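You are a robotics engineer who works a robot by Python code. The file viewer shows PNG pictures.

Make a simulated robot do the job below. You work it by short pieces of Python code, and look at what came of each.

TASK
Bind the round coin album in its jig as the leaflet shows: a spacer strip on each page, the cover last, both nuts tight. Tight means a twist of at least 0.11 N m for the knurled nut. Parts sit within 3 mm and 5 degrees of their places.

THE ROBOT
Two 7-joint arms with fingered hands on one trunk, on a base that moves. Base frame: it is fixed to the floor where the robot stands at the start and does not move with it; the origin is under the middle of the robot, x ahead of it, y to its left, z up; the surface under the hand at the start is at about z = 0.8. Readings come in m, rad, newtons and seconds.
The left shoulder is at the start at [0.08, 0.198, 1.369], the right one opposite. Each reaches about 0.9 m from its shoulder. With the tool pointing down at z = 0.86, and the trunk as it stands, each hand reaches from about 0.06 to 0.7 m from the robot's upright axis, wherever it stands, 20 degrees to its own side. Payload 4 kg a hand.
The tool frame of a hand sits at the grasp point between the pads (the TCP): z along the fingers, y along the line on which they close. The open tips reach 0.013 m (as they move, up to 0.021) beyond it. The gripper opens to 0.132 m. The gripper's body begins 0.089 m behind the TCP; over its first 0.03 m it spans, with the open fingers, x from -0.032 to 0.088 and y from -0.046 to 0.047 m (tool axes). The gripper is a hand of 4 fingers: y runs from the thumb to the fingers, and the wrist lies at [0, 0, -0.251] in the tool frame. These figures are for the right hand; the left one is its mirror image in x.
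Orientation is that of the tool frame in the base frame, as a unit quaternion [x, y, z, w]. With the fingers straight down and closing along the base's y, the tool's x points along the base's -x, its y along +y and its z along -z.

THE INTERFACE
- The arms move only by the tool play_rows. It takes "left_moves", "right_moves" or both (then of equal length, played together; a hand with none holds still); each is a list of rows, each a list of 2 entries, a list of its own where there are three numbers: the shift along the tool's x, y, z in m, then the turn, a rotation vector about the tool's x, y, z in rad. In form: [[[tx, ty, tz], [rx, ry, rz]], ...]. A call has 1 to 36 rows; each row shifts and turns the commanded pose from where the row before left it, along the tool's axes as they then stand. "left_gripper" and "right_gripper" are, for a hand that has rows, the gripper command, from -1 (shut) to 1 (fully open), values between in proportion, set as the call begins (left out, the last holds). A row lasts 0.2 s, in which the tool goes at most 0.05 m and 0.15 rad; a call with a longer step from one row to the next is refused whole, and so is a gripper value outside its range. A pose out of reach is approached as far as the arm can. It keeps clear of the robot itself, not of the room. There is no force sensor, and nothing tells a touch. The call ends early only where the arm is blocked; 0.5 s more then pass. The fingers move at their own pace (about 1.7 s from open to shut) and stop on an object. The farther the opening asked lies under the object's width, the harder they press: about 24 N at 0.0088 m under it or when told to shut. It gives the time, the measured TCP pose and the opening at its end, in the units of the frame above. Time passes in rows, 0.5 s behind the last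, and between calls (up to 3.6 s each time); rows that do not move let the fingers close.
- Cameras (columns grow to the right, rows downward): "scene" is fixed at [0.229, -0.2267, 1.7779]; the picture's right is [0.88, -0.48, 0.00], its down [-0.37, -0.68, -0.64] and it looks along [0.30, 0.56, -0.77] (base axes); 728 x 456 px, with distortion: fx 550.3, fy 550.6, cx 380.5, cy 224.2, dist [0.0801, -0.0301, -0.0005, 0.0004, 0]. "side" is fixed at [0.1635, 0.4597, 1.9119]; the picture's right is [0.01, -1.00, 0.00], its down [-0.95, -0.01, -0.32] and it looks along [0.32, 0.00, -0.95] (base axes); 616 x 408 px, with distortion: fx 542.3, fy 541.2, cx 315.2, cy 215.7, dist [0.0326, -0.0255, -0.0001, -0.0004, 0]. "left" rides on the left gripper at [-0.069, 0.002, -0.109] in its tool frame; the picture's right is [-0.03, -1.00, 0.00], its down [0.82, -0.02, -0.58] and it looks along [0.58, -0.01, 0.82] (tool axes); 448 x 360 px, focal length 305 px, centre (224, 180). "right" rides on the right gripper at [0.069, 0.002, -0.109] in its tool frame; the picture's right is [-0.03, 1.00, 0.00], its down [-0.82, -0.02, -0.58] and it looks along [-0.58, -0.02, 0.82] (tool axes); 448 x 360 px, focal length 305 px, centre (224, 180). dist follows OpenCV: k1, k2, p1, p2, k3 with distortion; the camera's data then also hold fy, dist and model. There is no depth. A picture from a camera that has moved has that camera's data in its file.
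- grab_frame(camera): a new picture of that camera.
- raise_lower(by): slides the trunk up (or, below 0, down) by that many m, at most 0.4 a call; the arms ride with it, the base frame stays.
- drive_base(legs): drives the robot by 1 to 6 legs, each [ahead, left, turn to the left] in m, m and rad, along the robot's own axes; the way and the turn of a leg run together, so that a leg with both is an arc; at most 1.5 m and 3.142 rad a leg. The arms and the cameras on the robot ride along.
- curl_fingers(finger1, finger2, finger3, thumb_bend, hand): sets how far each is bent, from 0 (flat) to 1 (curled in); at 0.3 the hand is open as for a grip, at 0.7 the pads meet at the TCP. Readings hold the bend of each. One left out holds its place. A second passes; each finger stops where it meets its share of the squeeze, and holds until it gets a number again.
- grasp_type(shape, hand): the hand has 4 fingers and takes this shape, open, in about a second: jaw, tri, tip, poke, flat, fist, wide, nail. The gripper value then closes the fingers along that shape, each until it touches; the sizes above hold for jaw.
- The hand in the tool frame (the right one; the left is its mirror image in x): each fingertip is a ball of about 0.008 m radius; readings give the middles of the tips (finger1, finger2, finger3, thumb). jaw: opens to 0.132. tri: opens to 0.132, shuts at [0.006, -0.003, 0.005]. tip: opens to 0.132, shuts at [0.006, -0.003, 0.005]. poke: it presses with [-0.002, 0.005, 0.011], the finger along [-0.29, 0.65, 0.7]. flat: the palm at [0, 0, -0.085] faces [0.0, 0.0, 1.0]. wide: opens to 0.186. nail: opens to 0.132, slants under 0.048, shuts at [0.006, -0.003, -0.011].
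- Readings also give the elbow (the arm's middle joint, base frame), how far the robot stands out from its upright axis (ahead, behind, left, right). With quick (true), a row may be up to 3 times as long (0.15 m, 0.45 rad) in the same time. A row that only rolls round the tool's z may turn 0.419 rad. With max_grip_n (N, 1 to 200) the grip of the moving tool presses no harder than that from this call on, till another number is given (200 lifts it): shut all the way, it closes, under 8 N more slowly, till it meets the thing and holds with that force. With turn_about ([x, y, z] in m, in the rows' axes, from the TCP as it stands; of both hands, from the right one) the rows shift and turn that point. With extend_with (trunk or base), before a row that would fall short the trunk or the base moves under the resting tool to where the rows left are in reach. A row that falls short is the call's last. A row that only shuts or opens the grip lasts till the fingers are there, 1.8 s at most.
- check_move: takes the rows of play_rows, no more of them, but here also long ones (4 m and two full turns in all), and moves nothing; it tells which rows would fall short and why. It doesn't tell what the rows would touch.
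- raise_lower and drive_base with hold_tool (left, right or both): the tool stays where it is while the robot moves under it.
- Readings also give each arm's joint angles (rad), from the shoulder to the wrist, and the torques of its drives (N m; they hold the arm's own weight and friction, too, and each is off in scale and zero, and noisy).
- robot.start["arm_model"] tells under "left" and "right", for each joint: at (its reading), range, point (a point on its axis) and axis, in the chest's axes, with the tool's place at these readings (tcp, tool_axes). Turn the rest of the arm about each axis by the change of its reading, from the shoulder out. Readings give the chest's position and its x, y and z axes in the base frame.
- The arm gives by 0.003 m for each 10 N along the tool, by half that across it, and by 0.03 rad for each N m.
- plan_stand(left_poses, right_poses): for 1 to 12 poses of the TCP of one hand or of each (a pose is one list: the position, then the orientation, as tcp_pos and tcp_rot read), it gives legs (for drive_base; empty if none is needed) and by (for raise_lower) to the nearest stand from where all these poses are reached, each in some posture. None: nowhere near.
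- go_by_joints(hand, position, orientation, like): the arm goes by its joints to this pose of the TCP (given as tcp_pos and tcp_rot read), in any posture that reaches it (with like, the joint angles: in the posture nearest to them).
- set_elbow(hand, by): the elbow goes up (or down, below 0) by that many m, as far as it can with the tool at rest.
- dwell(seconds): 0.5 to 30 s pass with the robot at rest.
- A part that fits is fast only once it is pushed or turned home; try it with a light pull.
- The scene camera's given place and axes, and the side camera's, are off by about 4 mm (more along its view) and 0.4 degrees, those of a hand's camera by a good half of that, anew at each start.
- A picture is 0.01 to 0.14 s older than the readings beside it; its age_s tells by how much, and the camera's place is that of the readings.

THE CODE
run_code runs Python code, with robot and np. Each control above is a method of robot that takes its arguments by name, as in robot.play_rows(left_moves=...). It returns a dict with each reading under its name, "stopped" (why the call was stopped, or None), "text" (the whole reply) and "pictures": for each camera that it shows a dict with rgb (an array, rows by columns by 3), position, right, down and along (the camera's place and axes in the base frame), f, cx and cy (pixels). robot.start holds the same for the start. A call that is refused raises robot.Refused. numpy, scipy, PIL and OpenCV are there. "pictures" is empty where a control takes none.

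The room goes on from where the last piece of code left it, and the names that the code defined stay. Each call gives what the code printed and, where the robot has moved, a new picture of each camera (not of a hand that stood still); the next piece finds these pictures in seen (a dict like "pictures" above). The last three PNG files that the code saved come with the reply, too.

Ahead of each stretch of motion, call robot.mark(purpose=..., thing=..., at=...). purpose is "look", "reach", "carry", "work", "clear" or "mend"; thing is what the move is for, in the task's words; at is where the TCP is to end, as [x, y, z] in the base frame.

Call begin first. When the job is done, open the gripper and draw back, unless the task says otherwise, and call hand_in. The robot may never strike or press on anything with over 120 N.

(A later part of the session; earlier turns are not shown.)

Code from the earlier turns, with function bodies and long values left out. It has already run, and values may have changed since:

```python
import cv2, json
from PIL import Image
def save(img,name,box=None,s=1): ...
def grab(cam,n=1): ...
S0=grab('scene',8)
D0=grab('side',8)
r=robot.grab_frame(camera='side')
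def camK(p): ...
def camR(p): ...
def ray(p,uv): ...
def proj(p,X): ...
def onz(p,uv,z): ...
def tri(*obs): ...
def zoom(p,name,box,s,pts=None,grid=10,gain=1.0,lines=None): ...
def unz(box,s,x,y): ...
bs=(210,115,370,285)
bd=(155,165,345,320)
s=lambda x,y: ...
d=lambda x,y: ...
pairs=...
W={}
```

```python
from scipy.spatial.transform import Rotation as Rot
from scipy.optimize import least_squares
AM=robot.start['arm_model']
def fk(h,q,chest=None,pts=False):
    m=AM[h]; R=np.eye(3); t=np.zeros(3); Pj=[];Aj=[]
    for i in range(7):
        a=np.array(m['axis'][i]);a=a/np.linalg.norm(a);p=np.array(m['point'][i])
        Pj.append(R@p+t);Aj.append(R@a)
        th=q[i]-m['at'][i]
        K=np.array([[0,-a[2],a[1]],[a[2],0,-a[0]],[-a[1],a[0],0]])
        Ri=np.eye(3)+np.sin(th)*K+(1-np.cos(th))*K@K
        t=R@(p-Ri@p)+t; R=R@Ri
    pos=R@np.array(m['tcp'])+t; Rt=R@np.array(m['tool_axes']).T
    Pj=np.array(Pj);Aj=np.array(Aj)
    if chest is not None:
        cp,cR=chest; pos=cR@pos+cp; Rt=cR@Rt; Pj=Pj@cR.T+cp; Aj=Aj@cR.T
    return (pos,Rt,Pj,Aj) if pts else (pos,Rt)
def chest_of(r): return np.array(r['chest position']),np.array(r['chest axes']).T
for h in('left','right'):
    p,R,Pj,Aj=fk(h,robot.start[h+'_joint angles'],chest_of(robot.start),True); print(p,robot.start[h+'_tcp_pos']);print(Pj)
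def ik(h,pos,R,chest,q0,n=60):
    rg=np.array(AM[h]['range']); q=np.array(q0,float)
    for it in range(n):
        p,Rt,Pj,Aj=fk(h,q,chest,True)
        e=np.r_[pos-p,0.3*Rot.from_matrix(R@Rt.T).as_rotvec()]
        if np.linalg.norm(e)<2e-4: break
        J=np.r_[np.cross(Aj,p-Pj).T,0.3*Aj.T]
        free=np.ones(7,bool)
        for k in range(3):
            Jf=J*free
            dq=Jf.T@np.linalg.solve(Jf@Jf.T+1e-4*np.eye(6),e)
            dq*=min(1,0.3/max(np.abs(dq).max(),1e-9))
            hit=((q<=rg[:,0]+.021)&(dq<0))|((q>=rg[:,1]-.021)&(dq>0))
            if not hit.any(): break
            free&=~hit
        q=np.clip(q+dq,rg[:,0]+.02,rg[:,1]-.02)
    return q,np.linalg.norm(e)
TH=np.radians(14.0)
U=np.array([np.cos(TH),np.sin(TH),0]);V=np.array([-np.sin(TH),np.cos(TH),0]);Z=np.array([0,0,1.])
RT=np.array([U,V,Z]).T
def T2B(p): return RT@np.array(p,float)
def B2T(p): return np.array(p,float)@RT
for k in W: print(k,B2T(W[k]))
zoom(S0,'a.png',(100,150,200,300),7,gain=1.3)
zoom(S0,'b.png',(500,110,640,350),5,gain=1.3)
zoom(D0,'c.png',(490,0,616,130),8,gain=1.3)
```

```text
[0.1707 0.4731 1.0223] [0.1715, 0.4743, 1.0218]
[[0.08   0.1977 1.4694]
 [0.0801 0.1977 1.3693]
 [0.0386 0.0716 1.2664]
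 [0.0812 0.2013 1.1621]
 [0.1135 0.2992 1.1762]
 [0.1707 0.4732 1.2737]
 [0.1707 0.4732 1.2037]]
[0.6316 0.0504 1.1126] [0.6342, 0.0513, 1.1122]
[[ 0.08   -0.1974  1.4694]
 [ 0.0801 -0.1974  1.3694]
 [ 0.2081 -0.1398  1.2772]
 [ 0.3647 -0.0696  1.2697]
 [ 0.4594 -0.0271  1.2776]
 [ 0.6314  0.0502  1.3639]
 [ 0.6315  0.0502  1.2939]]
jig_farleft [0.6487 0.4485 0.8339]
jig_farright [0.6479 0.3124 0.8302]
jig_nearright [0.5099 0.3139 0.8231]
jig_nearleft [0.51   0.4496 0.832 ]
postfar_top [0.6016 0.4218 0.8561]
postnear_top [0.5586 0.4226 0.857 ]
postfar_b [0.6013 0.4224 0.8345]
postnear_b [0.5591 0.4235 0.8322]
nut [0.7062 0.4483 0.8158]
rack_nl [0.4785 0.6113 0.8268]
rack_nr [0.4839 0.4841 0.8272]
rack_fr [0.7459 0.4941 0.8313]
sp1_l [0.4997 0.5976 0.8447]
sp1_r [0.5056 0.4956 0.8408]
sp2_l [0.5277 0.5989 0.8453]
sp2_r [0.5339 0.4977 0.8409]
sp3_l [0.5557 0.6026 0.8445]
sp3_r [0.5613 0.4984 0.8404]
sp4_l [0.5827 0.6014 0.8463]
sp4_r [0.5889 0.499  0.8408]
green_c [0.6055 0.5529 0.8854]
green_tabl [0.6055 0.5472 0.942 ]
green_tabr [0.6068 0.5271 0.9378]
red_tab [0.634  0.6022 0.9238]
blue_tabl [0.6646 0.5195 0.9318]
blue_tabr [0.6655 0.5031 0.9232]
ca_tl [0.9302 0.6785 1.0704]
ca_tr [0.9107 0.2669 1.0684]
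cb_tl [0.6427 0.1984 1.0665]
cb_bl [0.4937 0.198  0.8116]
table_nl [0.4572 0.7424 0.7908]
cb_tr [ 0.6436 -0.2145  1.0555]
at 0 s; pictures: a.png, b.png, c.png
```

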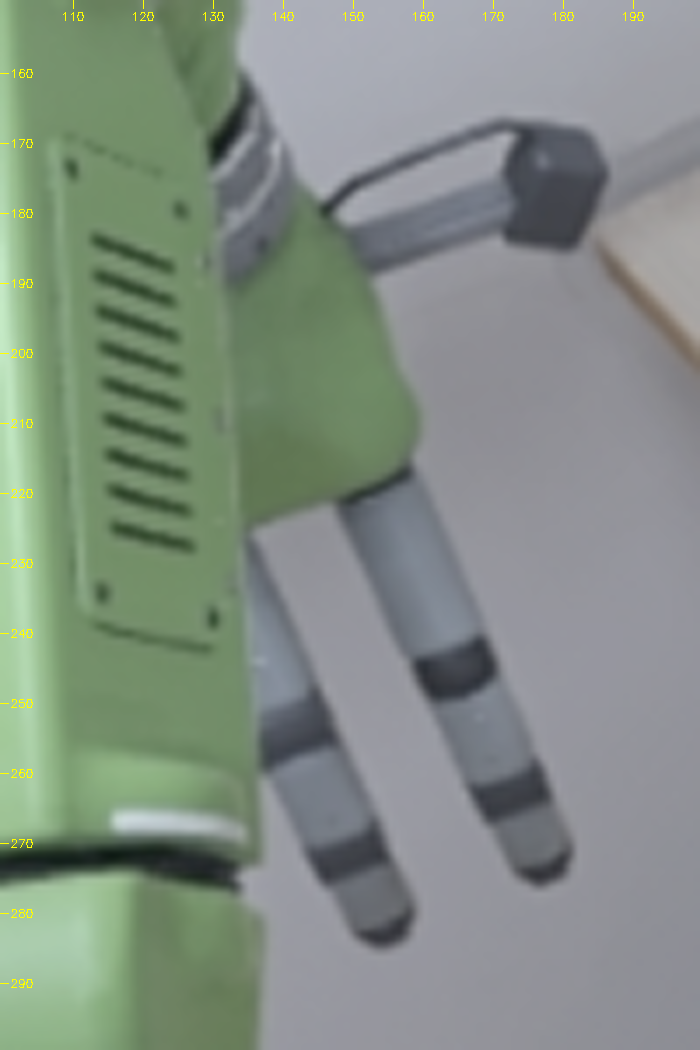

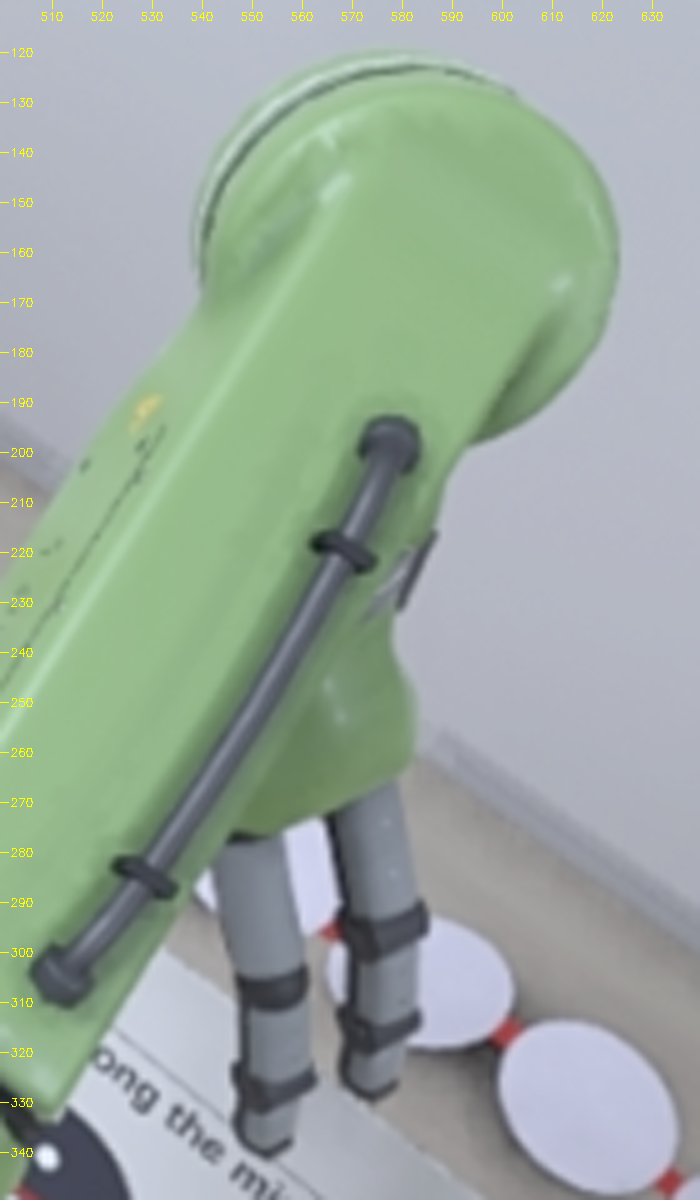

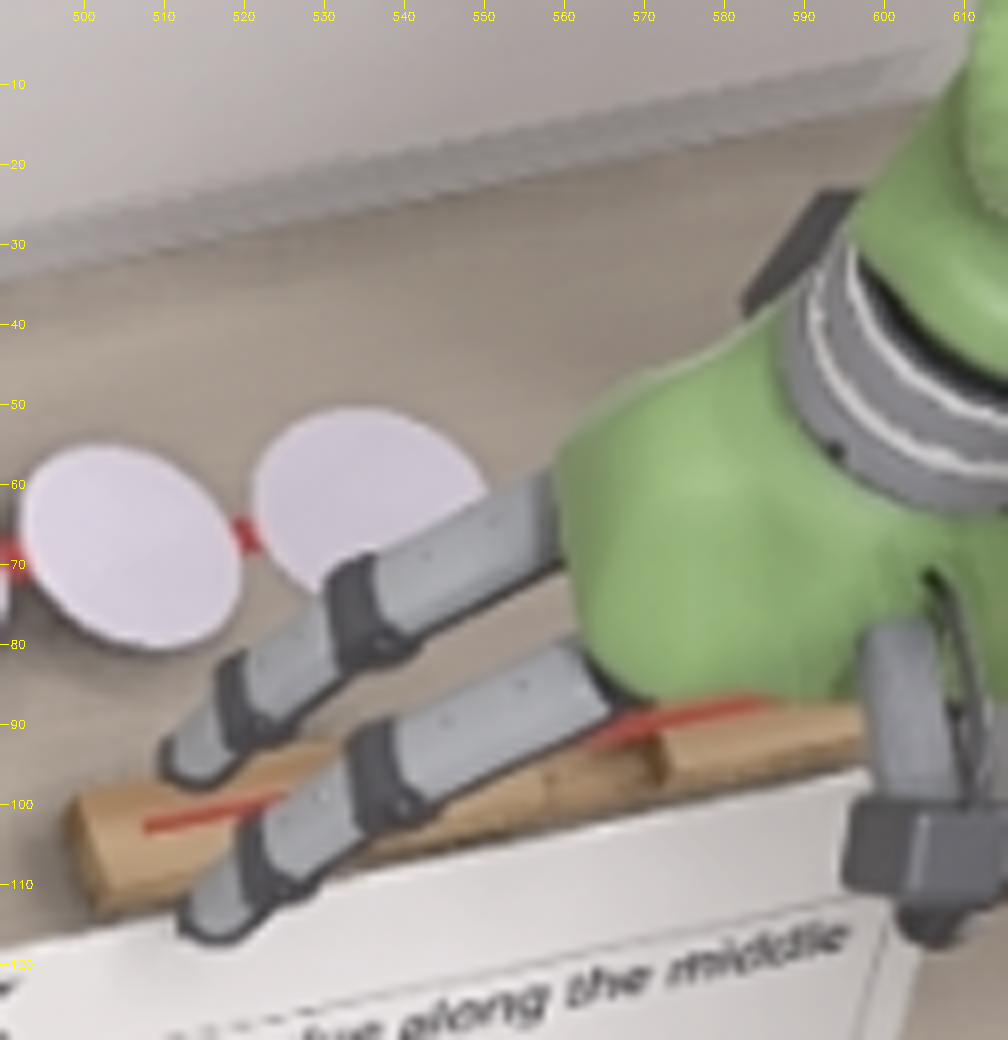

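```python
b=(500,250,728,456)
f=lambda x,y,z:B2T(onz(S0,unz(b,5,x,y),z))
print('nut2',f(484,745,.81),'foot corner',f(340,785,.802),'leaflet top corner',f(495,513,1.066),f(495,513,1.056))
print('holder near edge',f(430,605,.8),f(630,765,.8),f(730,830,.8),f(930,980,.8),'top',f(680,690,.82),f(640,735,.82))
print('glue tip',f(858,888,.93),f(858,888,.9),'cap',f(815,930,.91),f(815,930,.89))
print('table corner by each cam',B2T(onz(S0,(185.5,185.5),.8)),B2T(onz(D0,(131,340),.8)))
for nm,uv in [('nut1',(unz(bs,7,915,555),unz(bd,7,662,190)))]:
    print(nm,B2T(onz(S0,uv[0],.81)),B2T(onz(D0,uv[1],.81)))
def Rdown(yaw): # tool z down, tool y at (table) yaw from +v
    y=T2B([-np.sin(yaw),np.cos(yaw),0]); z=-Z; return np.array([np.cross(y,z),y,z]).T
def quat(R): return Rot.from_matrix(R).as_quat().tolist()
def pose_of(r,h): return np.array(r[h+'_tcp_pos']),Rot.from_quat(r[h+'_tcp_rot']).as_matrix()
def row_to(p0,R0,p1,R1): return [(R0.T@(p1-p0)).tolist(),Rot.from_matrix(R0.T@R1).as_rotvec().tolist()]
p0,R0=pose_of(robot.start,'right')
r=robot.check_move(right_moves=[row_to(p0,R0,T2B([.72,-.24,.95]),Rdown(0))]); print(r['text']); print([k for k in r])
r=robot.plan_stand(right_poses=[T2B([.72,-.24,.81]).tolist()+quat(Rdown(0))]); print(r['text'])
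# camera self-calibration check: project fingertips
for h in ('left','right'):
    p,R=pose_of(robot.start,h); tips=np.array(robot.start[h+'_fingertips'])@R.T+p
    print(h,proj(S0,tips),proj(D0,tips))
```

```text
nut2 [ 0.7208 -0.2407  0.81  ] foot corner [ 0.6748 -0.215   0.802 ] leaflet top corner [ 0.6337 -0.2147  1.066 ] [ 0.6403 -0.2139  1.056 ]
holder near edge [ 0.7579 -0.1971  0.8   ] [ 0.7587 -0.2786  0.8   ] [ 0.7638 -0.314   0.8   ] [ 0.7674 -0.3844  0.8   ] top [ 0.784  -0.2754  0.82  ] [ 0.7588 -0.275   0.82  ]
glue tip [ 0.697  -0.3429  0.93  ] [ 0.7157 -0.3453  0.9   ] cap [ 0.6881 -0.3424  0.91  ] [ 0.7001 -0.3439  0.89  ]
table corner by each cam [0.4475 0.733  0.8   ] [0.4625 0.7389 0.8   ]
nut1 [0.7017 0.4521 0.81  ] [0.7159 0.4473 0.81  ]
right hand would fall short: row 1 (row 1: the arm is stretched; short by 0.117 m and 0.14 rad; no clear posture reaches the last pose from here; it does with the base 0.1 m ahead and 0.0 to the left and the trunk moved by -0.15; it does with the tool turned by [0.122, -0.506, 0.0] rad about the base axes; with extend_with the robot looks for a place from which the rows are in reach)
right fingertips at the last pose, as now bent (base frame): [[0.719, 0.008, 0.945], [0.754, 0.017, 0.945], [0.79, -0.127, 0.945], [0.755, -0.135, 0.945]]
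['stopped', 'text', 'right hand would fall short', 'right fingertips at the last pose, as now bent (base frame)', 'pictures']
legs: [[0.225, 0.0, 0.0]]
by: -0.1
left [[158.2353 211.0459]
 [136.9857 218.01  ]
 [158.5059 278.9211]
 [180.7138 269.6228]] [[259.0183 379.3651]
 [258.133  404.1545]
 [353.6141 404.9003]
 [352.7282 380.2767]]
right [[495.9183 257.0143]
 [514.9711 247.574 ]
 [582.5888 323.0131]
 [561.3727 334.1795]] [[519.13   113.3708]
 [516.4971  94.4112]
 [605.5721  94.3122]
 [608.7175 113.5966]]
at 0 s; pictures: scene, side
```

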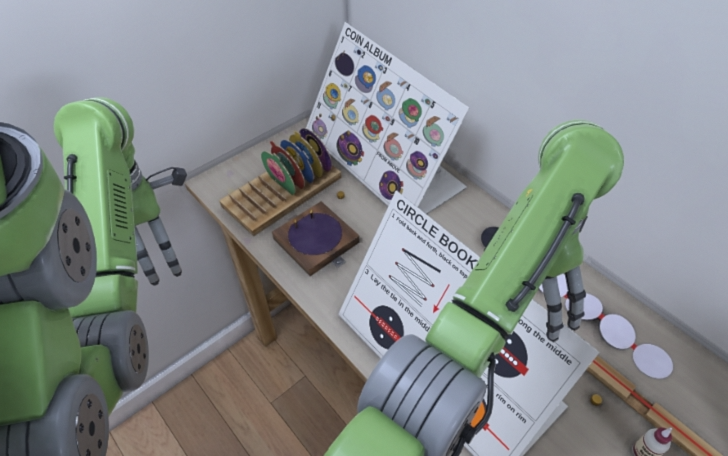

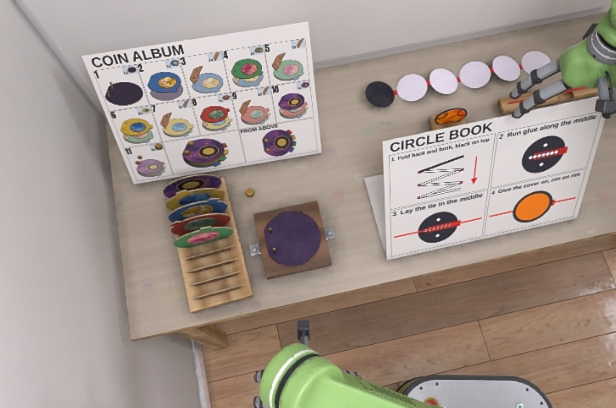

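```python
R0p=grab('right',4); L0p=grab('left',4)
zoom(R0p,'a.png',(0,60,448,300),3,grid=20)
zoom(S0,'b.png',(470,215,728,456),5,grid=10)
zoom(D0,'c.png',(350,20,616,280),5,grid=10)
```

```text
at 0 s; pictures: a.png, b.png, c.png
```

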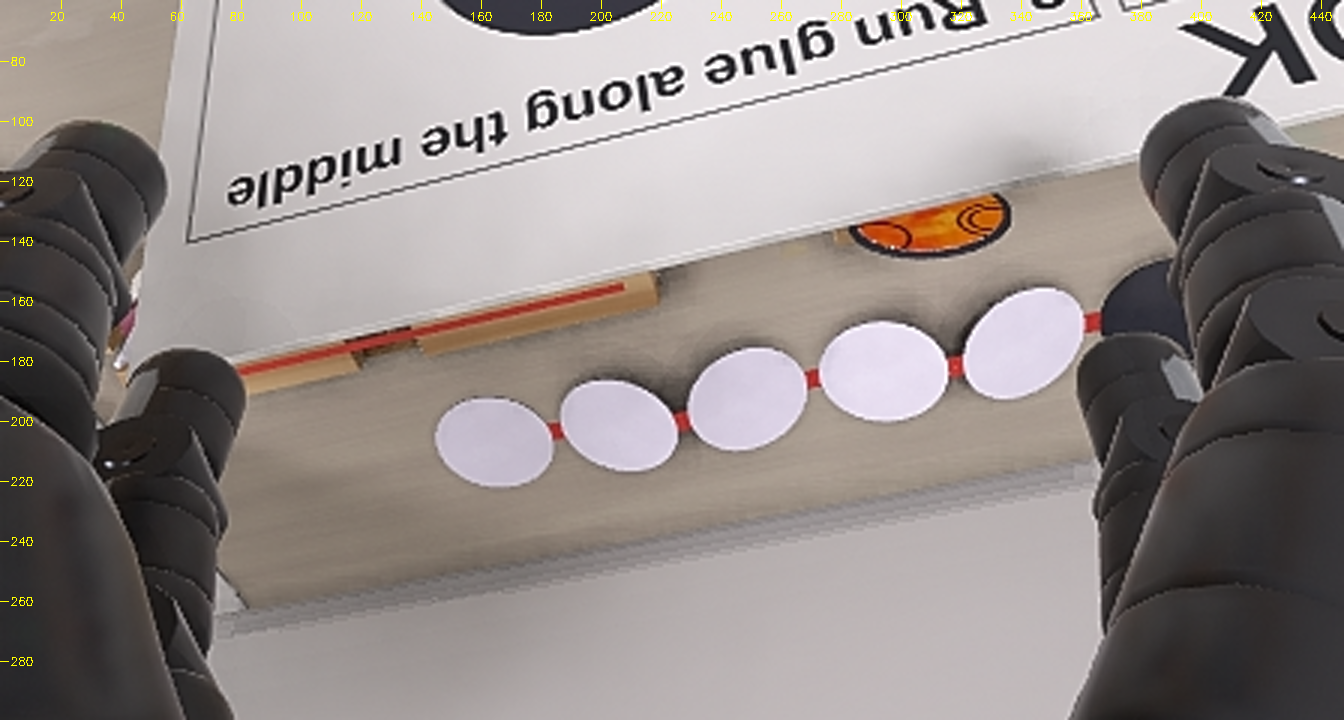

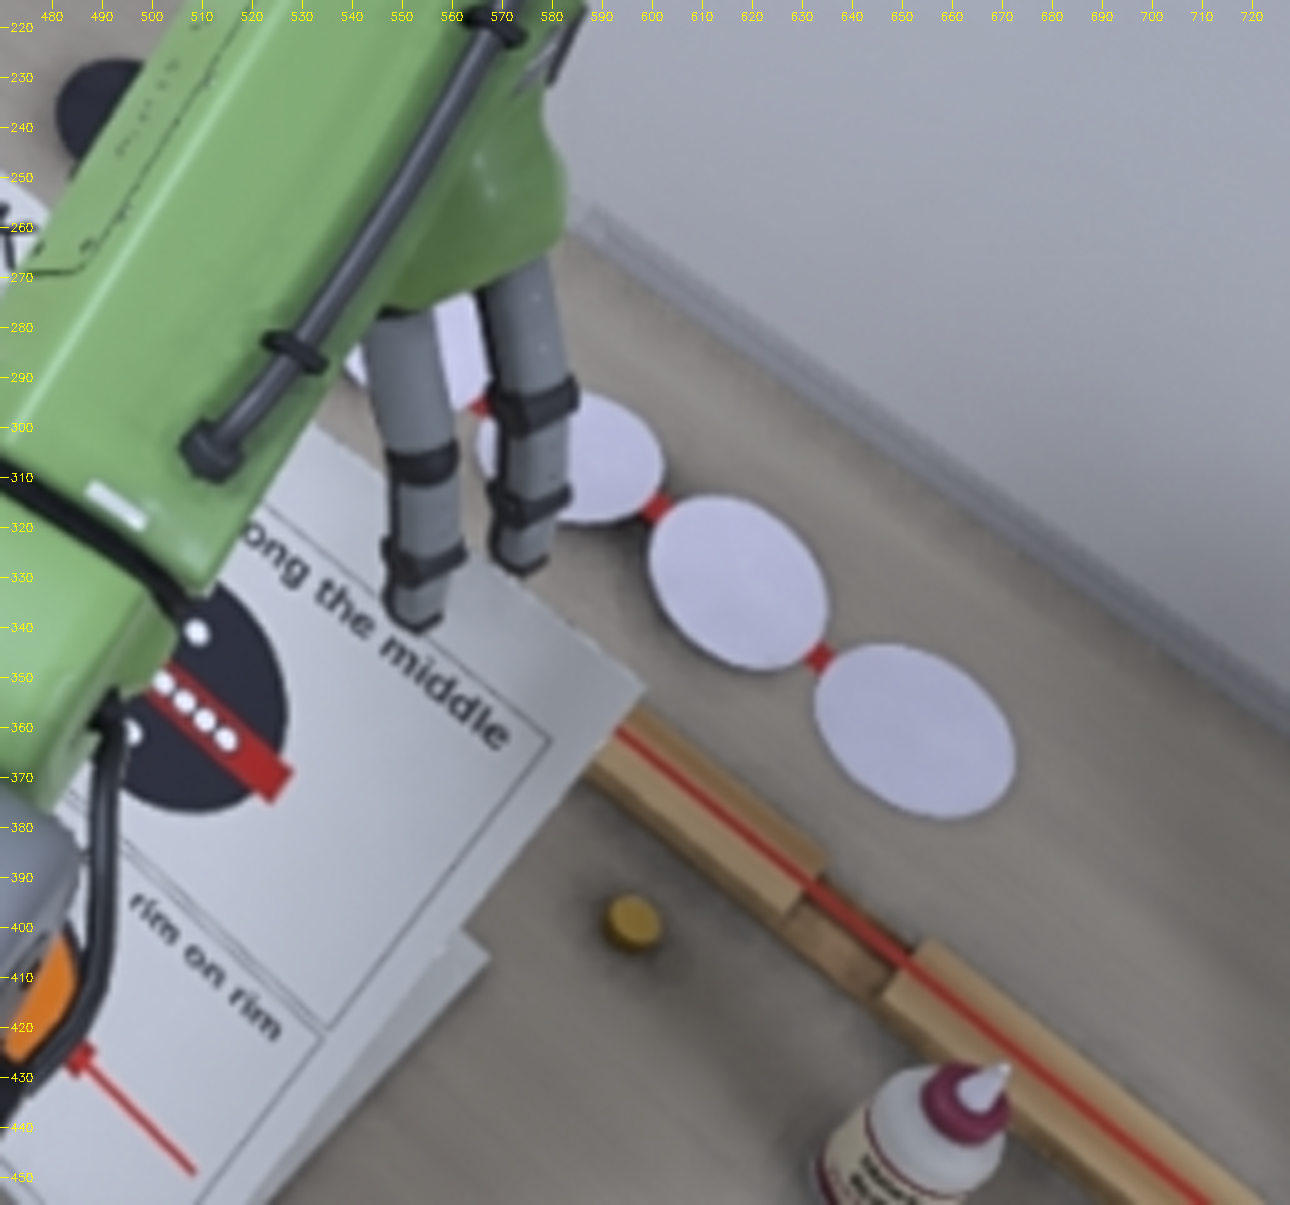

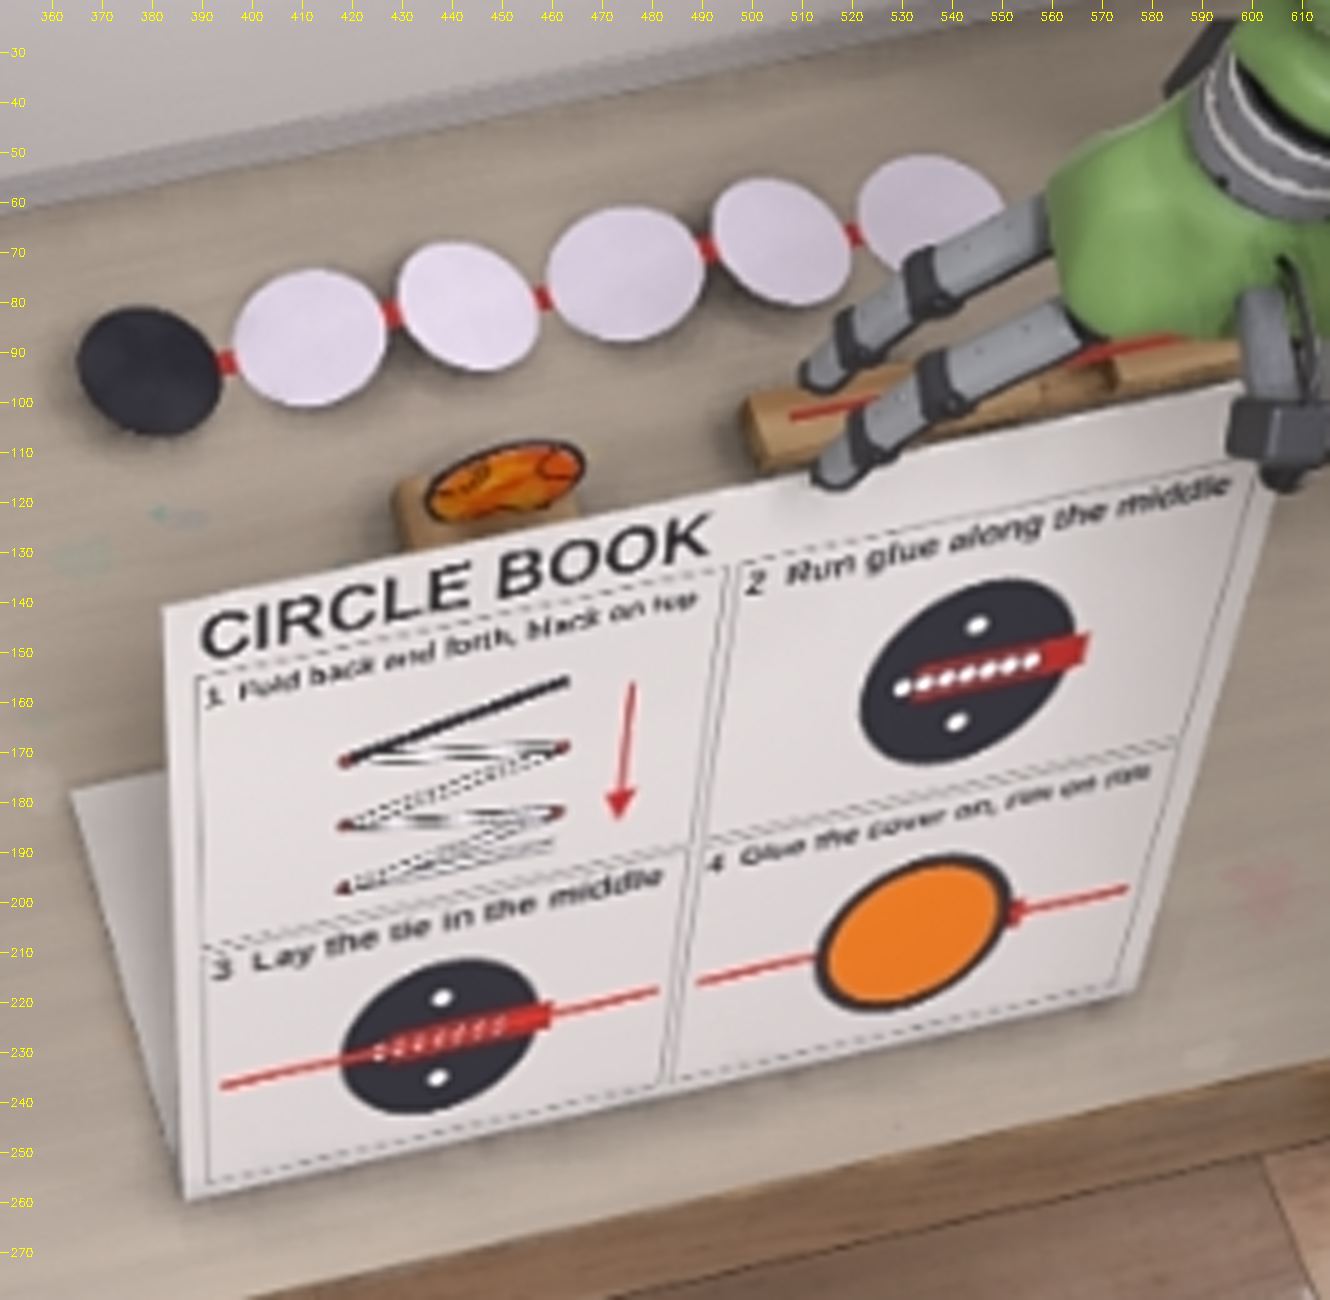

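```python
zoom(R0p,'a.png',(60,0,260,80),5,grid=10)
ra=lambda x,y:('R',unz((0,60),3,x,y)); sa=lambda x,y:('S',unz((470,215),5,x,y)); da=lambda x,y:('D',unz((350,20),5,x,y))
OBS={}
for k,v in pairs.items():
    if k.startswith(('jig','post','nut','rack','green_c')): OBS[k]=[('S',v[0][1]),('D',v[1][1])]
OBS['ca_tl']=[('S',(344.2,21.8)),('D',(81.8,54.8))]; OBS['ca_tr']=[('S',(468.3,107.2)),('D',(307.8,21.3))]
OBS['cb_tl']=[('S',(394.8,191.8)),da(161,606)]; OBS['cb_bl']=[('S',(338.8,314.8)),da(185,1199)]
OBS['link5']=[ra(557,431),sa(818,658),da(854,235)]
OBS['link4']=[ra(683,421),sa(657,508),da(708,249)]
OBS['link3']=[ra(813,379),da(543,297)]
OBS['link2']=[ra(955,366),da(392,315)]
OBS['link1']=[ra(1092,321),da(227,363)]
OBS['disc6']=[ra(494,442),sa(915,731)]
OBS['disc5']=[ra(619,425),sa(738,583),da(781,242)]
OBS['tie_end']=[ra(624,287),da(790,416)]
OBS['frame_tr']=[ra(187,242),sa(551,741)]
OBS['dot_top']=[sa(197,632),da(976,625),('R',(195,47))]
OBS['glue_tip']=[sa(1008,1065),ra(121,366)]
FIX={}
p,R=pose_of(robot.start,'left'); t=np.array([[-.018,.074,.005],[.018,.074,.005],[.018,-.074,.005],[-.018,-.074,.005]])@R.T+p
FIX['l3']=(t[2],[('S',(154.3,281.0))]);FIX['l4']=(t[3],[('S',(176.7,271.5))])
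p,R=pose_of(robot.start,'right'); t=np.array([[.018,.074,.005],[-.018,.074,.005],[-.018,-.074,.005],[.018,-.074,.005]])@R.T+p
FIX['r1']=(t[0],[('D',(516.6,113.6))]);FIX['r2']=(t[1],[('D',(514.2,94))]);FIX['r3']=(t[2],[('S',(573.2,324.3))]);FIX['r4']=(t[3],[('S',(552.2,335.4))])
def pert(p,d):
    q=dict(p); R=Rot.from_rotvec(d[3:6]).as_matrix()@camR(p).T
    q['position']=np.array(p['position'])+camR(p).T@d[:3]; q['right'],q['down'],q['along']=R.T; return q
C0={'S':S0,'D':D0,'R':R0p}; names=list(OBS)
X0=np.array([tri(*[(C0[c],uv) for c,uv in OBS[k]])[0] for k in names])
sg={'S':np.r_[.004,.004,.007,[.007]*3],'D':np.r_[.004,.004,.007,[.007]*3],'R':np.r_[[.002]*3,[.005]*3]}
def res(x):
    C={c:pert(C0[c],x[6*i:6*i+6]) for i,c in enumerate('SDR')}
    X=x[18:].reshape(-1,3); e=[x[6*i:6*i+6]/sg[c] for i,c in enumerate('SDR')]
    for k,Xk in zip(names,X):
        for c,uv in OBS[k]: e.append((proj(C[c],Xk)[0]-uv)/.5)
    for k,(Xk,o) in FIX.items():
        for c,uv in o: e.append((proj(C[c],Xk)[0]-uv)/.8)
    return np.concatenate(e)
sol=least_squares(res,np.r_[np.zeros(18),X0.ravel()],loss='soft_l1',x_scale=.01)
print(sol.x[:18].reshape(3,6),np.sqrt(np.mean(sol.fun**2)),np.abs(sol.fun).max())
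dS,dD=sol.x[:6],sol.x[6:12]
Sc,Dc=pert(S0,dS),pert(D0,dD)
for k,Xk in zip(names,sol.x[18:].reshape(-1,3)): W[k]=Xk; print(k,B2T(Xk))
f=lambda x,y,z:B2T(onz(Sc,unz((470,215),5,x,y),z))
print('nut2',f(632,922,.808),'foot',f(490,957,.802),'topcorner',f(648,688,W['cb_tl'][2]),'holder',f(790,930,.8),f(582,770,.8))
```

```text
[[ 0.0042 -0.0017 -0.0101  0.0003 -0.0045 -0.0048]
 [ 0.0014  0.0004 -0.0027 -0.0012  0.0008 -0.0006]
 [ 0.0024  0.0014 -0.0006 -0.0012 -0.0028  0.0035]] 0.44109656827143423 2.217495476927752
jig_farleft [0.6532 0.4451 0.8355]
jig_farright [0.6525 0.3086 0.8308]
jig_nearright [0.5137 0.3103 0.8246]
jig_nearleft [0.5136 0.4464 0.8345]
postfar_top [0.6058 0.4184 0.8577]
postnear_top [0.5624 0.4193 0.8588]
postfar_b [0.6056 0.419  0.836 ]
postnear_b [0.563  0.4201 0.8339]
nut [0.7112 0.4448 0.817 ]
rack_nl [0.4821 0.6079 0.8303]
rack_nr [0.4874 0.4809 0.8296]
rack_fr [0.7511 0.4907 0.8327]
green_c [0.6096 0.5496 0.8882]
ca_tl [0.9363 0.6758 1.0735]
ca_tr [0.917  0.2627 1.0703]
cb_tl [0.6473 0.1953 1.0671]
cb_bl [0.498  0.1955 0.8099]
link5 [ 0.8755 -0.239   0.8075]
link4 [ 0.8772 -0.1632  0.8209]
link3 [ 0.8799 -0.088   0.8045]
link2 [ 0.8812 -0.012   0.817 ]
link1 [0.8824 0.0649 0.8018]
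disc6 [ 0.8764 -0.2791  0.8048]
disc5 [ 0.8774 -0.2015  0.8124]
tie_end [ 0.7844 -0.1694  0.8224]
frame_tr [ 0.6273 -0.2125  1.0388]
dot_top [ 0.6022 -0.1141  0.9978]
glue_tip [ 0.7122 -0.3548  0.9206]
nut2 [ 0.7313 -0.2504  0.808 ] foot [ 0.6858 -0.2237  0.802 ] topcorner [ 0.6439 -0.224   1.0671] holder [ 0.7756 -0.2894  0.8   ] [ 0.7732 -0.2048  0.8   ]
at 0 s; pictures: a.png
```

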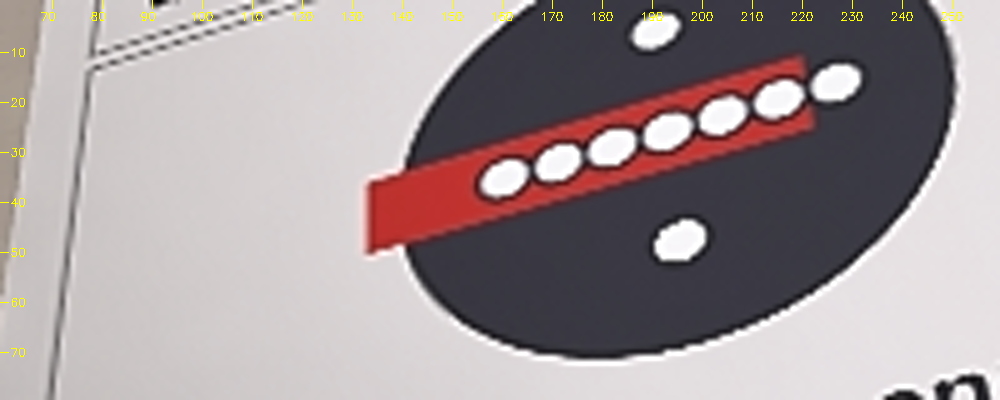

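```python
def on_tool_plane(cam,uv,p,R,axis,val):
    o,v=ray(cam,uv); o=R.T@(o-p); v=R.T@v; return o+v*(val-o[axis])/v[axis]
p,R=pose_of(robot.start,'right')
for nm,(x,y),xv in [('tip',(216,912),.018),('dip',(278,858),.018),('pip',(386,775),.018),('palm',(590,675),.018),('tip2',(197,755),-.018),('dip2',(255,700),-.018),('pip2',(368,608),-.018),('palm2',(560,515),-.018)]:
    print(nm,on_tool_plane(Dc,unz((490,0),8,x,y),p,R,0,xv))
print('cap dip',on_tool_plane(R0p,(433,119.5),p,R,0,.027),'cap pip',on_tool_plane(R0p,(449,166),p,R,0,.028),'far dip',on_tool_plane(R0p,(390,203),p,R,0,-.009),on_tool_plane(R0p,(38,213),p,R,0,-.009))
L=[]
for h in('left','right'):
    _,_,Pj,Aj=fk(h,robot.start[h+'_joint angles'],chest_of(robot.start),True)
    L.append(proj(Sc,np.r_[Pj,[robot.start[h+'_tcp_pos']]]))
    for i in (3,4,5):
        c=Pj[i]; L.append(proj(Sc,[c+.05*(np.cos(a)*Sc['right']+np.sin(a)*Sc['down']) for a in np.linspace(0,6.29,30)]))
zoom(S0,'a.png',(0,0,728,456),2,lines=L,grid=0)
```

```text
tip [0.018  0.0733 0.0071]
dip [ 0.018   0.0685 -0.0152]
pip [ 0.018   0.0592 -0.0474]
palm [ 0.018   0.0349 -0.0835]
tip2 [-0.018   0.0743  0.0048]
dip2 [-0.018   0.0698 -0.0166]
pip2 [-0.018   0.0597 -0.0504]
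palm2 [-0.018   0.0353 -0.0822]
cap dip [ 0.027   0.0686 -0.0155] cap pip [ 0.028   0.0561 -0.0442] far dip [-0.009   0.066  -0.0137] [-0.009  -0.0728 -0.0158]
at 0 s; pictures: a.png
```

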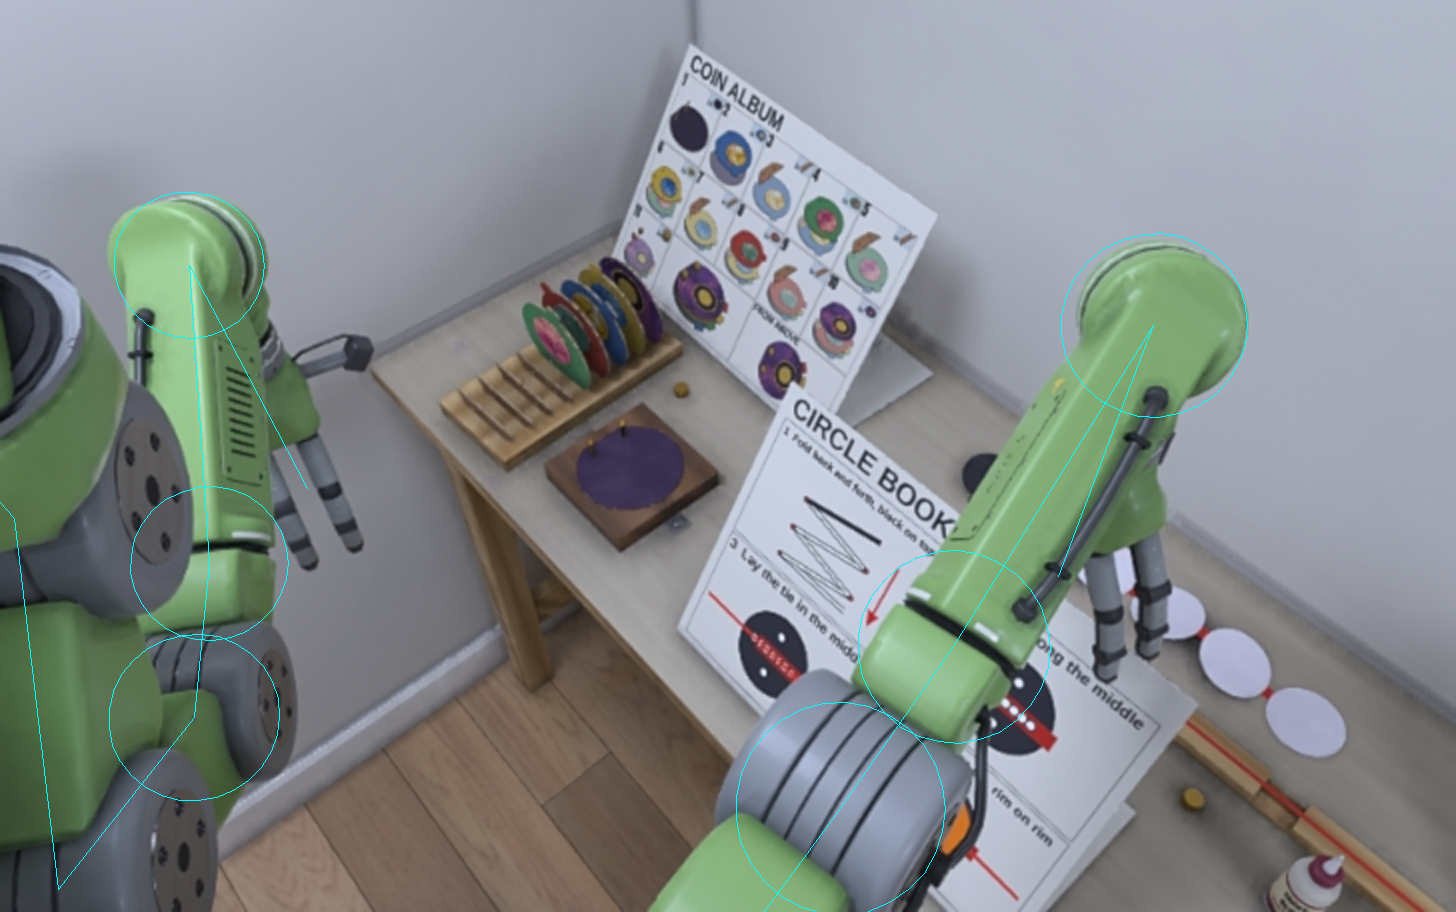

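```python
def chest_at(u,v,hd=0,z=1.369):
    return T2B([u,v,z]),Rot.from_euler('z',TH+hd).as_matrix()
def Rpart(n,s,alpha):
    n=np.array(n,float);s=np.array(s,float);a=np.cross(n,s)
    z=s*np.cos(alpha)-a*np.sin(alpha); x=np.cross(n,z)
    return RT@np.array([x,n,z]).T
def Rrack(al,yaw=np.radians(2.2)): return Rpart([-np.cos(yaw),-np.sin(yaw),0],[0,0,-1],al)
def Rjig(al,th,yaw=0):
    Rz=Rot.from_euler('z',yaw).as_matrix()
    return Rpart(Rz@[0,np.sin(th),np.cos(th)],Rz@[0,np.cos(th),-np.sin(th)],al)
def interp(p0,R0,p1,R1,n):
    rv=Rot.from_matrix(R0.T@R1).as_rotvec()
    return [(p0+(p1-p0)*t,R0@Rot.from_rotvec(rv*t).as_matrix()) for t in np.linspace(0,1,n+1)[1:]]
LEAF=np.array([[0.498,0.1955,0.81],[0.647,0.1955,1.067],[0.644,-0.224,1.067],[0.495,-0.224,0.81]])
def d_leaf(P):
    P=B2T(np.atleast_2d(P)); e1=LEAF[1]-LEAF[0]; e2=LEAF[3]-LEAF[0]; r=P-LEAF[0]
    a=np.clip(r@e1/(e1@e1),0,1);b=np.clip(r@e2/(e2@e2),0,1)
    return np.linalg.norm(r-np.outer(a,e1)-np.outer(b,e2),axis=1)
def hand_pts(h,p,R,w=0.01):
    sx=1 if h=='right' else -1
    pts=[];rad=[]
    for x in(-.018,.018):
        for sy in(-1,1):
            k=w/0.132
            for (y0,z0),(y1,z1),r in[((.008,.005),(.074,.005),.008),((.022,-.010),(.069,-.0155),.010),((.035,-.039),(.058,-.046),.011),((.033,-.088),(.033,-.088),.015),((.025,-.12),(.025,-.12),.018)]:
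                pts.append([x,sy*(y0+(y1-y0)*k),z0+(z1-z0)*k]);rad.append(r)
    pts+=[[sx*.076,0,-.117],[sx*.05,0,-.125],[0,0,-.16],[0,0,-.2],[0,0,-.251]];rad+=[.02,.012,.038,.042,.052]
    return np.array(pts)@R.T+p,np.array(rad)
def arm_pts(h,q,ch):
    _,_,Pj,_=fk(h,q,ch,True); pts=[];rad=[]
    for i,r in[(2,.065),(3,.055),(4,.045)]:
        for t in np.linspace(0,1,6): pts.append(Pj[i]+(Pj[i+1]-Pj[i])*t);rad.append(r)
    return np.array(pts),np.array(rad)
def follow(h,q,ch,keys,label=''):
    p,R=fk(h,q,ch)
    for nm,p1,R1 in keys:
        worst=0;cl=9
        for pp,RR in interp(p,R,p1,R1,12):
            q,e=ik(h,pp,RR,ch,q); worst=max(worst,e)
            a,ra_=arm_pts(h,q,ch); b,rb=hand_pts(h,pp,RR)
            cl=min(cl,(d_leaf(a)-ra_).min(),(d_leaf(b)-rb).min())
        Pj=fk(h,q,ch,True)[2]
        print(label,nm,'q',np.round(q,2),'err %.3f clr %.3f'%(worst,cl),'elbow',np.round(B2T(Pj[3]),2),'wrist',np.round(B2T(Pj[5]),2))
        p,R=p1,R1
    return q
rd=np.radians
# nut2 : closing along u, camera on the left(+v), wrist leaning right
def Rax(z,x):
    z=np.array(z,float);z/=np.linalg.norm(z);x=np.array(x,float);x-=z*(x@z);x/=np.linalg.norm(x);return RT@np.array([x,np.cross(z,x),z]).T
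Rn=Rax([0,np.sin(rd(15)),-np.cos(rd(15))],[0,1,0])
q0=robot.start['right_joint angles']
for (bu,bv) in[(.12,-.06),(.14,-.08)]:
    q=follow('right',q0,chest_at(bu,bv),[('over',T2B([.731,-.30,1.0]),Rn),('nut',T2B([.731,-.25,.812]),Rn)],str((bu,bv)))
for (bu,bv) in[(.12,.3),(.08,.3),(.12,.22),(.08,.36)]:
    al=rd(40);Rr=Rrack(al);Rj=Rjig(al,rd(18));Rs=Rjig(rd(7),rd(45));Rk=Rrack(rd(7))
    pc=T2B([.668,.553,.885])-.046*Rr[:,2]; hc=T2B([.584,.419,.853])
    pj=hc-.04*T2B([0,np.cos(rd(18)),-np.sin(rd(18))])-.046*Rj[:,2]
    qq=follow('right',q0,chest_at(bu,bv),[('setnut',T2B([.71,.38,.95]),Rn),('pick',pc,Rr),('cover',pc+.056*U,Rr),('up',pc+[0,0,.12],Rr),('place',pj,Rj),('sp',T2B([.507,.55,.845]),Rk),('spplace',hc-.017*Rs[:,2],Rs)],str((bu,bv)))
```

```text
(0.12, -0.06) over q [0.2  0.64 0.22 1.13 2.24 2.74 1.89] err 0.000 clr 0.042 elbow [ 0.44 -0.31  1.15] wrist [ 0.73 -0.36  1.24]
(0.12, -0.06) nut q [ 0.1   0.77 -0.21  0.89  2.84  1.79  2.45] err 0.000 clr 0.037 elbow [ 0.43 -0.28  1.13] wrist [ 0.73 -0.31  1.05]
(0.14, -0.08) over q [0.17 0.47 0.42 1.12 2.19 2.8  1.86] err 0.000 clr 0.048 elbow [ 0.44 -0.32  1.14] wrist [ 0.73 -0.36  1.24]
(0.14, -0.08) nut q [ 0.07  0.6  -0.08  0.99  2.8   1.87  2.46] err 0.000 clr 0.041 elbow [ 0.43 -0.29  1.1 ] wrist [ 0.73 -0.32  1.05]
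(0.12, 0.3) setnut q [-0.4   0.77 -0.08  1.16  2.63  2.17  2.84] err 0.000 clr 0.081 elbow [0.43 0.2  1.14] wrist [0.71 0.31 1.19]
(0.12, 0.3) pick q [ 0.14  1.33 -0.37  0.05  2.84  2.84  2.98] err 0.626 clr -0.031 elbow [0.52 0.06 1.26] wrist [0.75 0.03 1.07]
(0.12, 0.3) cover q [ 0.14  1.35 -0.37  0.05  2.84  2.84  2.98] err 0.635 clr 0.018 elbow [0.52 0.05 1.27] wrist [0.76 0.02 1.08]
(0.12, 0.3) up q [ 0.11  1.62 -0.43  0.05  2.84  2.84  2.98] err 0.684 clr 0.042 elbow [0.53 0.06 1.35] wrist [0.81 0.03 1.21]
(0.12, 0.3) place q [ 1.09  0.92 -0.43  0.05  2.84  2.84  2.98] err 0.787 clr -0.039 elbow [ 0.31 -0.12  1.14] wrist [ 0.37 -0.23  0.85]
(0.12, 0.3) sp q [ 1.85 -1.13 -0.43  2.15  2.84  1.83  2.98] err 0.661 clr 0.050 elbow [0.28 0.41 1.26] wrist [0.25 0.28 0.99]
(0.12, 0.3) spplace q [ 1.85 -1.13  0.56  0.58  2.84  2.84  2.98] err 0.668 clr 0.026 elbow [0.26 0.3  1.14] wrist [0.26 0.34 0.83]
(0.08, 0.3) setnut q [-0.37  0.97 -0.16  0.9   2.74  1.97  2.89] err 0.000 clr 0.097 elbow [0.42 0.2  1.19] wrist [0.71 0.31 1.19]
(0.08, 0.3) pick q [ 0.14  1.35 -0.34  0.05  2.81  2.84  2.98] err 0.637 clr -0.023 elbow [0.48 0.06 1.27] wrist [0.73 0.02 1.1 ]
(0.08, 0.3) cover q [ 0.14  1.37 -0.34  0.05  2.81  2.84  2.98] err 0.647 clr 0.024 elbow [0.48 0.05 1.28] wrist [0.73 0.02 1.11]
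(0.08, 0.3) up q [ 0.07  1.69 -0.34  0.05  2.63  2.84  2.98] err 0.685 clr 0.046 elbow [0.49 0.08 1.39] wrist [0.79 0.06 1.31]
(0.08, 0.3) place q [-0.81  2.14 -0.43  0.05  2.29  1.66  2.98] err 1.085 clr 0.026 elbow [0.36 0.32 1.52] wrist [0.57 0.54 1.54]
(0.08, 0.3) sp q [-0.95  2.14 -0.43  0.05  2.25  2.2   0.1 ] err 0.783 clr 0.050 elbow [0.33 0.35 1.52] wrist [0.51 0.6  1.54]
(0.08, 0.3) spplace q [-0.46  2.14 -0.43  0.05  2.84  2.02  1.41] err 0.481 clr 0.026 elbow [0.43 0.23 1.52] wrist [0.7  0.37 1.54]
(0.12, 0.22) setnut q [-0.51  1.03 -0.37  1.11  2.7   2.03  2.98] err 0.016 clr 0.083 elbow [0.44 0.16 1.17] wrist [0.71 0.31 1.2 ]
(0.12, 0.22) pick q [ 0.01  1.37 -0.28  0.05  2.84  2.84  2.98] err 0.685 clr -0.010 elbow [0.53 0.02 1.29] wrist [0.79 0.01 1.13]
(0.12, 0.22) cover q [ 0.01  1.36 -0.28  0.17  2.84  2.84  2.98] err 0.690 clr 0.076 elbow [0.53 0.02 1.29] wrist [0.81 0.02 1.16]
(0.12, 0.22) up q [ 0.01  1.61 -0.43  0.05  2.84  2.84  2.98] err 0.707 clr 0.059 elbow [0.53 0.02 1.35] wrist [0.81 0.02 1.21]
(0.12, 0.22) place q [ 0.78  1.1  -0.43  0.05  2.84  2.84  2.98] err 0.901 clr -0.037 elbow [ 0.4  -0.18  1.18] wrist [ 0.52 -0.3   0.93]
(0.12, 0.22) sp q [ 1.85 -1.13 -0.43  1.99  2.84  1.73  2.98] err 0.896 clr -0.036 elbow [0.28 0.33 1.26] wrist [0.26 0.24 0.97]
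(0.12, 0.22) spplace q [ 1.79 -1.13  0.57  0.45  2.84  2.84  2.98] err 0.670 clr 0.026 elbow [0.24 0.23 1.14] wrist [0.26 0.3  0.84]
(0.08, 0.36) setnut q [-0.27  0.86 -0.1   1.04  2.67  2.12  2.73] err 0.000 clr 0.097 elbow [0.42 0.23 1.16] wrist [0.71 0.31 1.19]
(0.08, 0.36) pick q [ 0.27  1.25 -0.43  0.05  2.84  2.84  2.98] err 0.568 clr -0.044 elbow [0.45 0.08 1.23] wrist [0.66 0.03 1.  ]
(0.08, 0.36) cover q [ 0.26  1.28 -0.43  0.05  2.84  2.84  2.98] err 0.584 clr -0.044 elbow [0.46 0.08 1.24] wrist [0.67 0.02 1.02]
(0.08, 0.36) up q [ 0.2   1.6  -0.43  0.05  2.84  2.84  2.98] err 0.605 clr -0.042 elbow [0.49 0.09 1.34] wrist [0.76 0.04 1.2 ]
(0.08, 0.36) place q [ 1.05  1.08 -0.43  0.05  2.84  2.84  2.98] err 0.807 clr -0.037 elbow [ 0.3  -0.08  1.18] wrist [ 0.38 -0.23  0.92]
(0.08, 0.36) sp q [ 1.85 -1.13 -0.43  2.55  2.59  2.32  2.98] err 0.752 clr 0.048 elbow [0.24 0.47 1.26] wrist [0.18 0.24 1.06]
(0.08, 0.36) spplace q [ 1.85 -0.99 -0.36  2.55  1.61  2.84  2.98] err 0.670 clr 0.026 elbow [0.24 0.45 1.2 ] wrist [0.16 0.18 1.06]
at 0 s; pictures: none, as the robot has not moved
```

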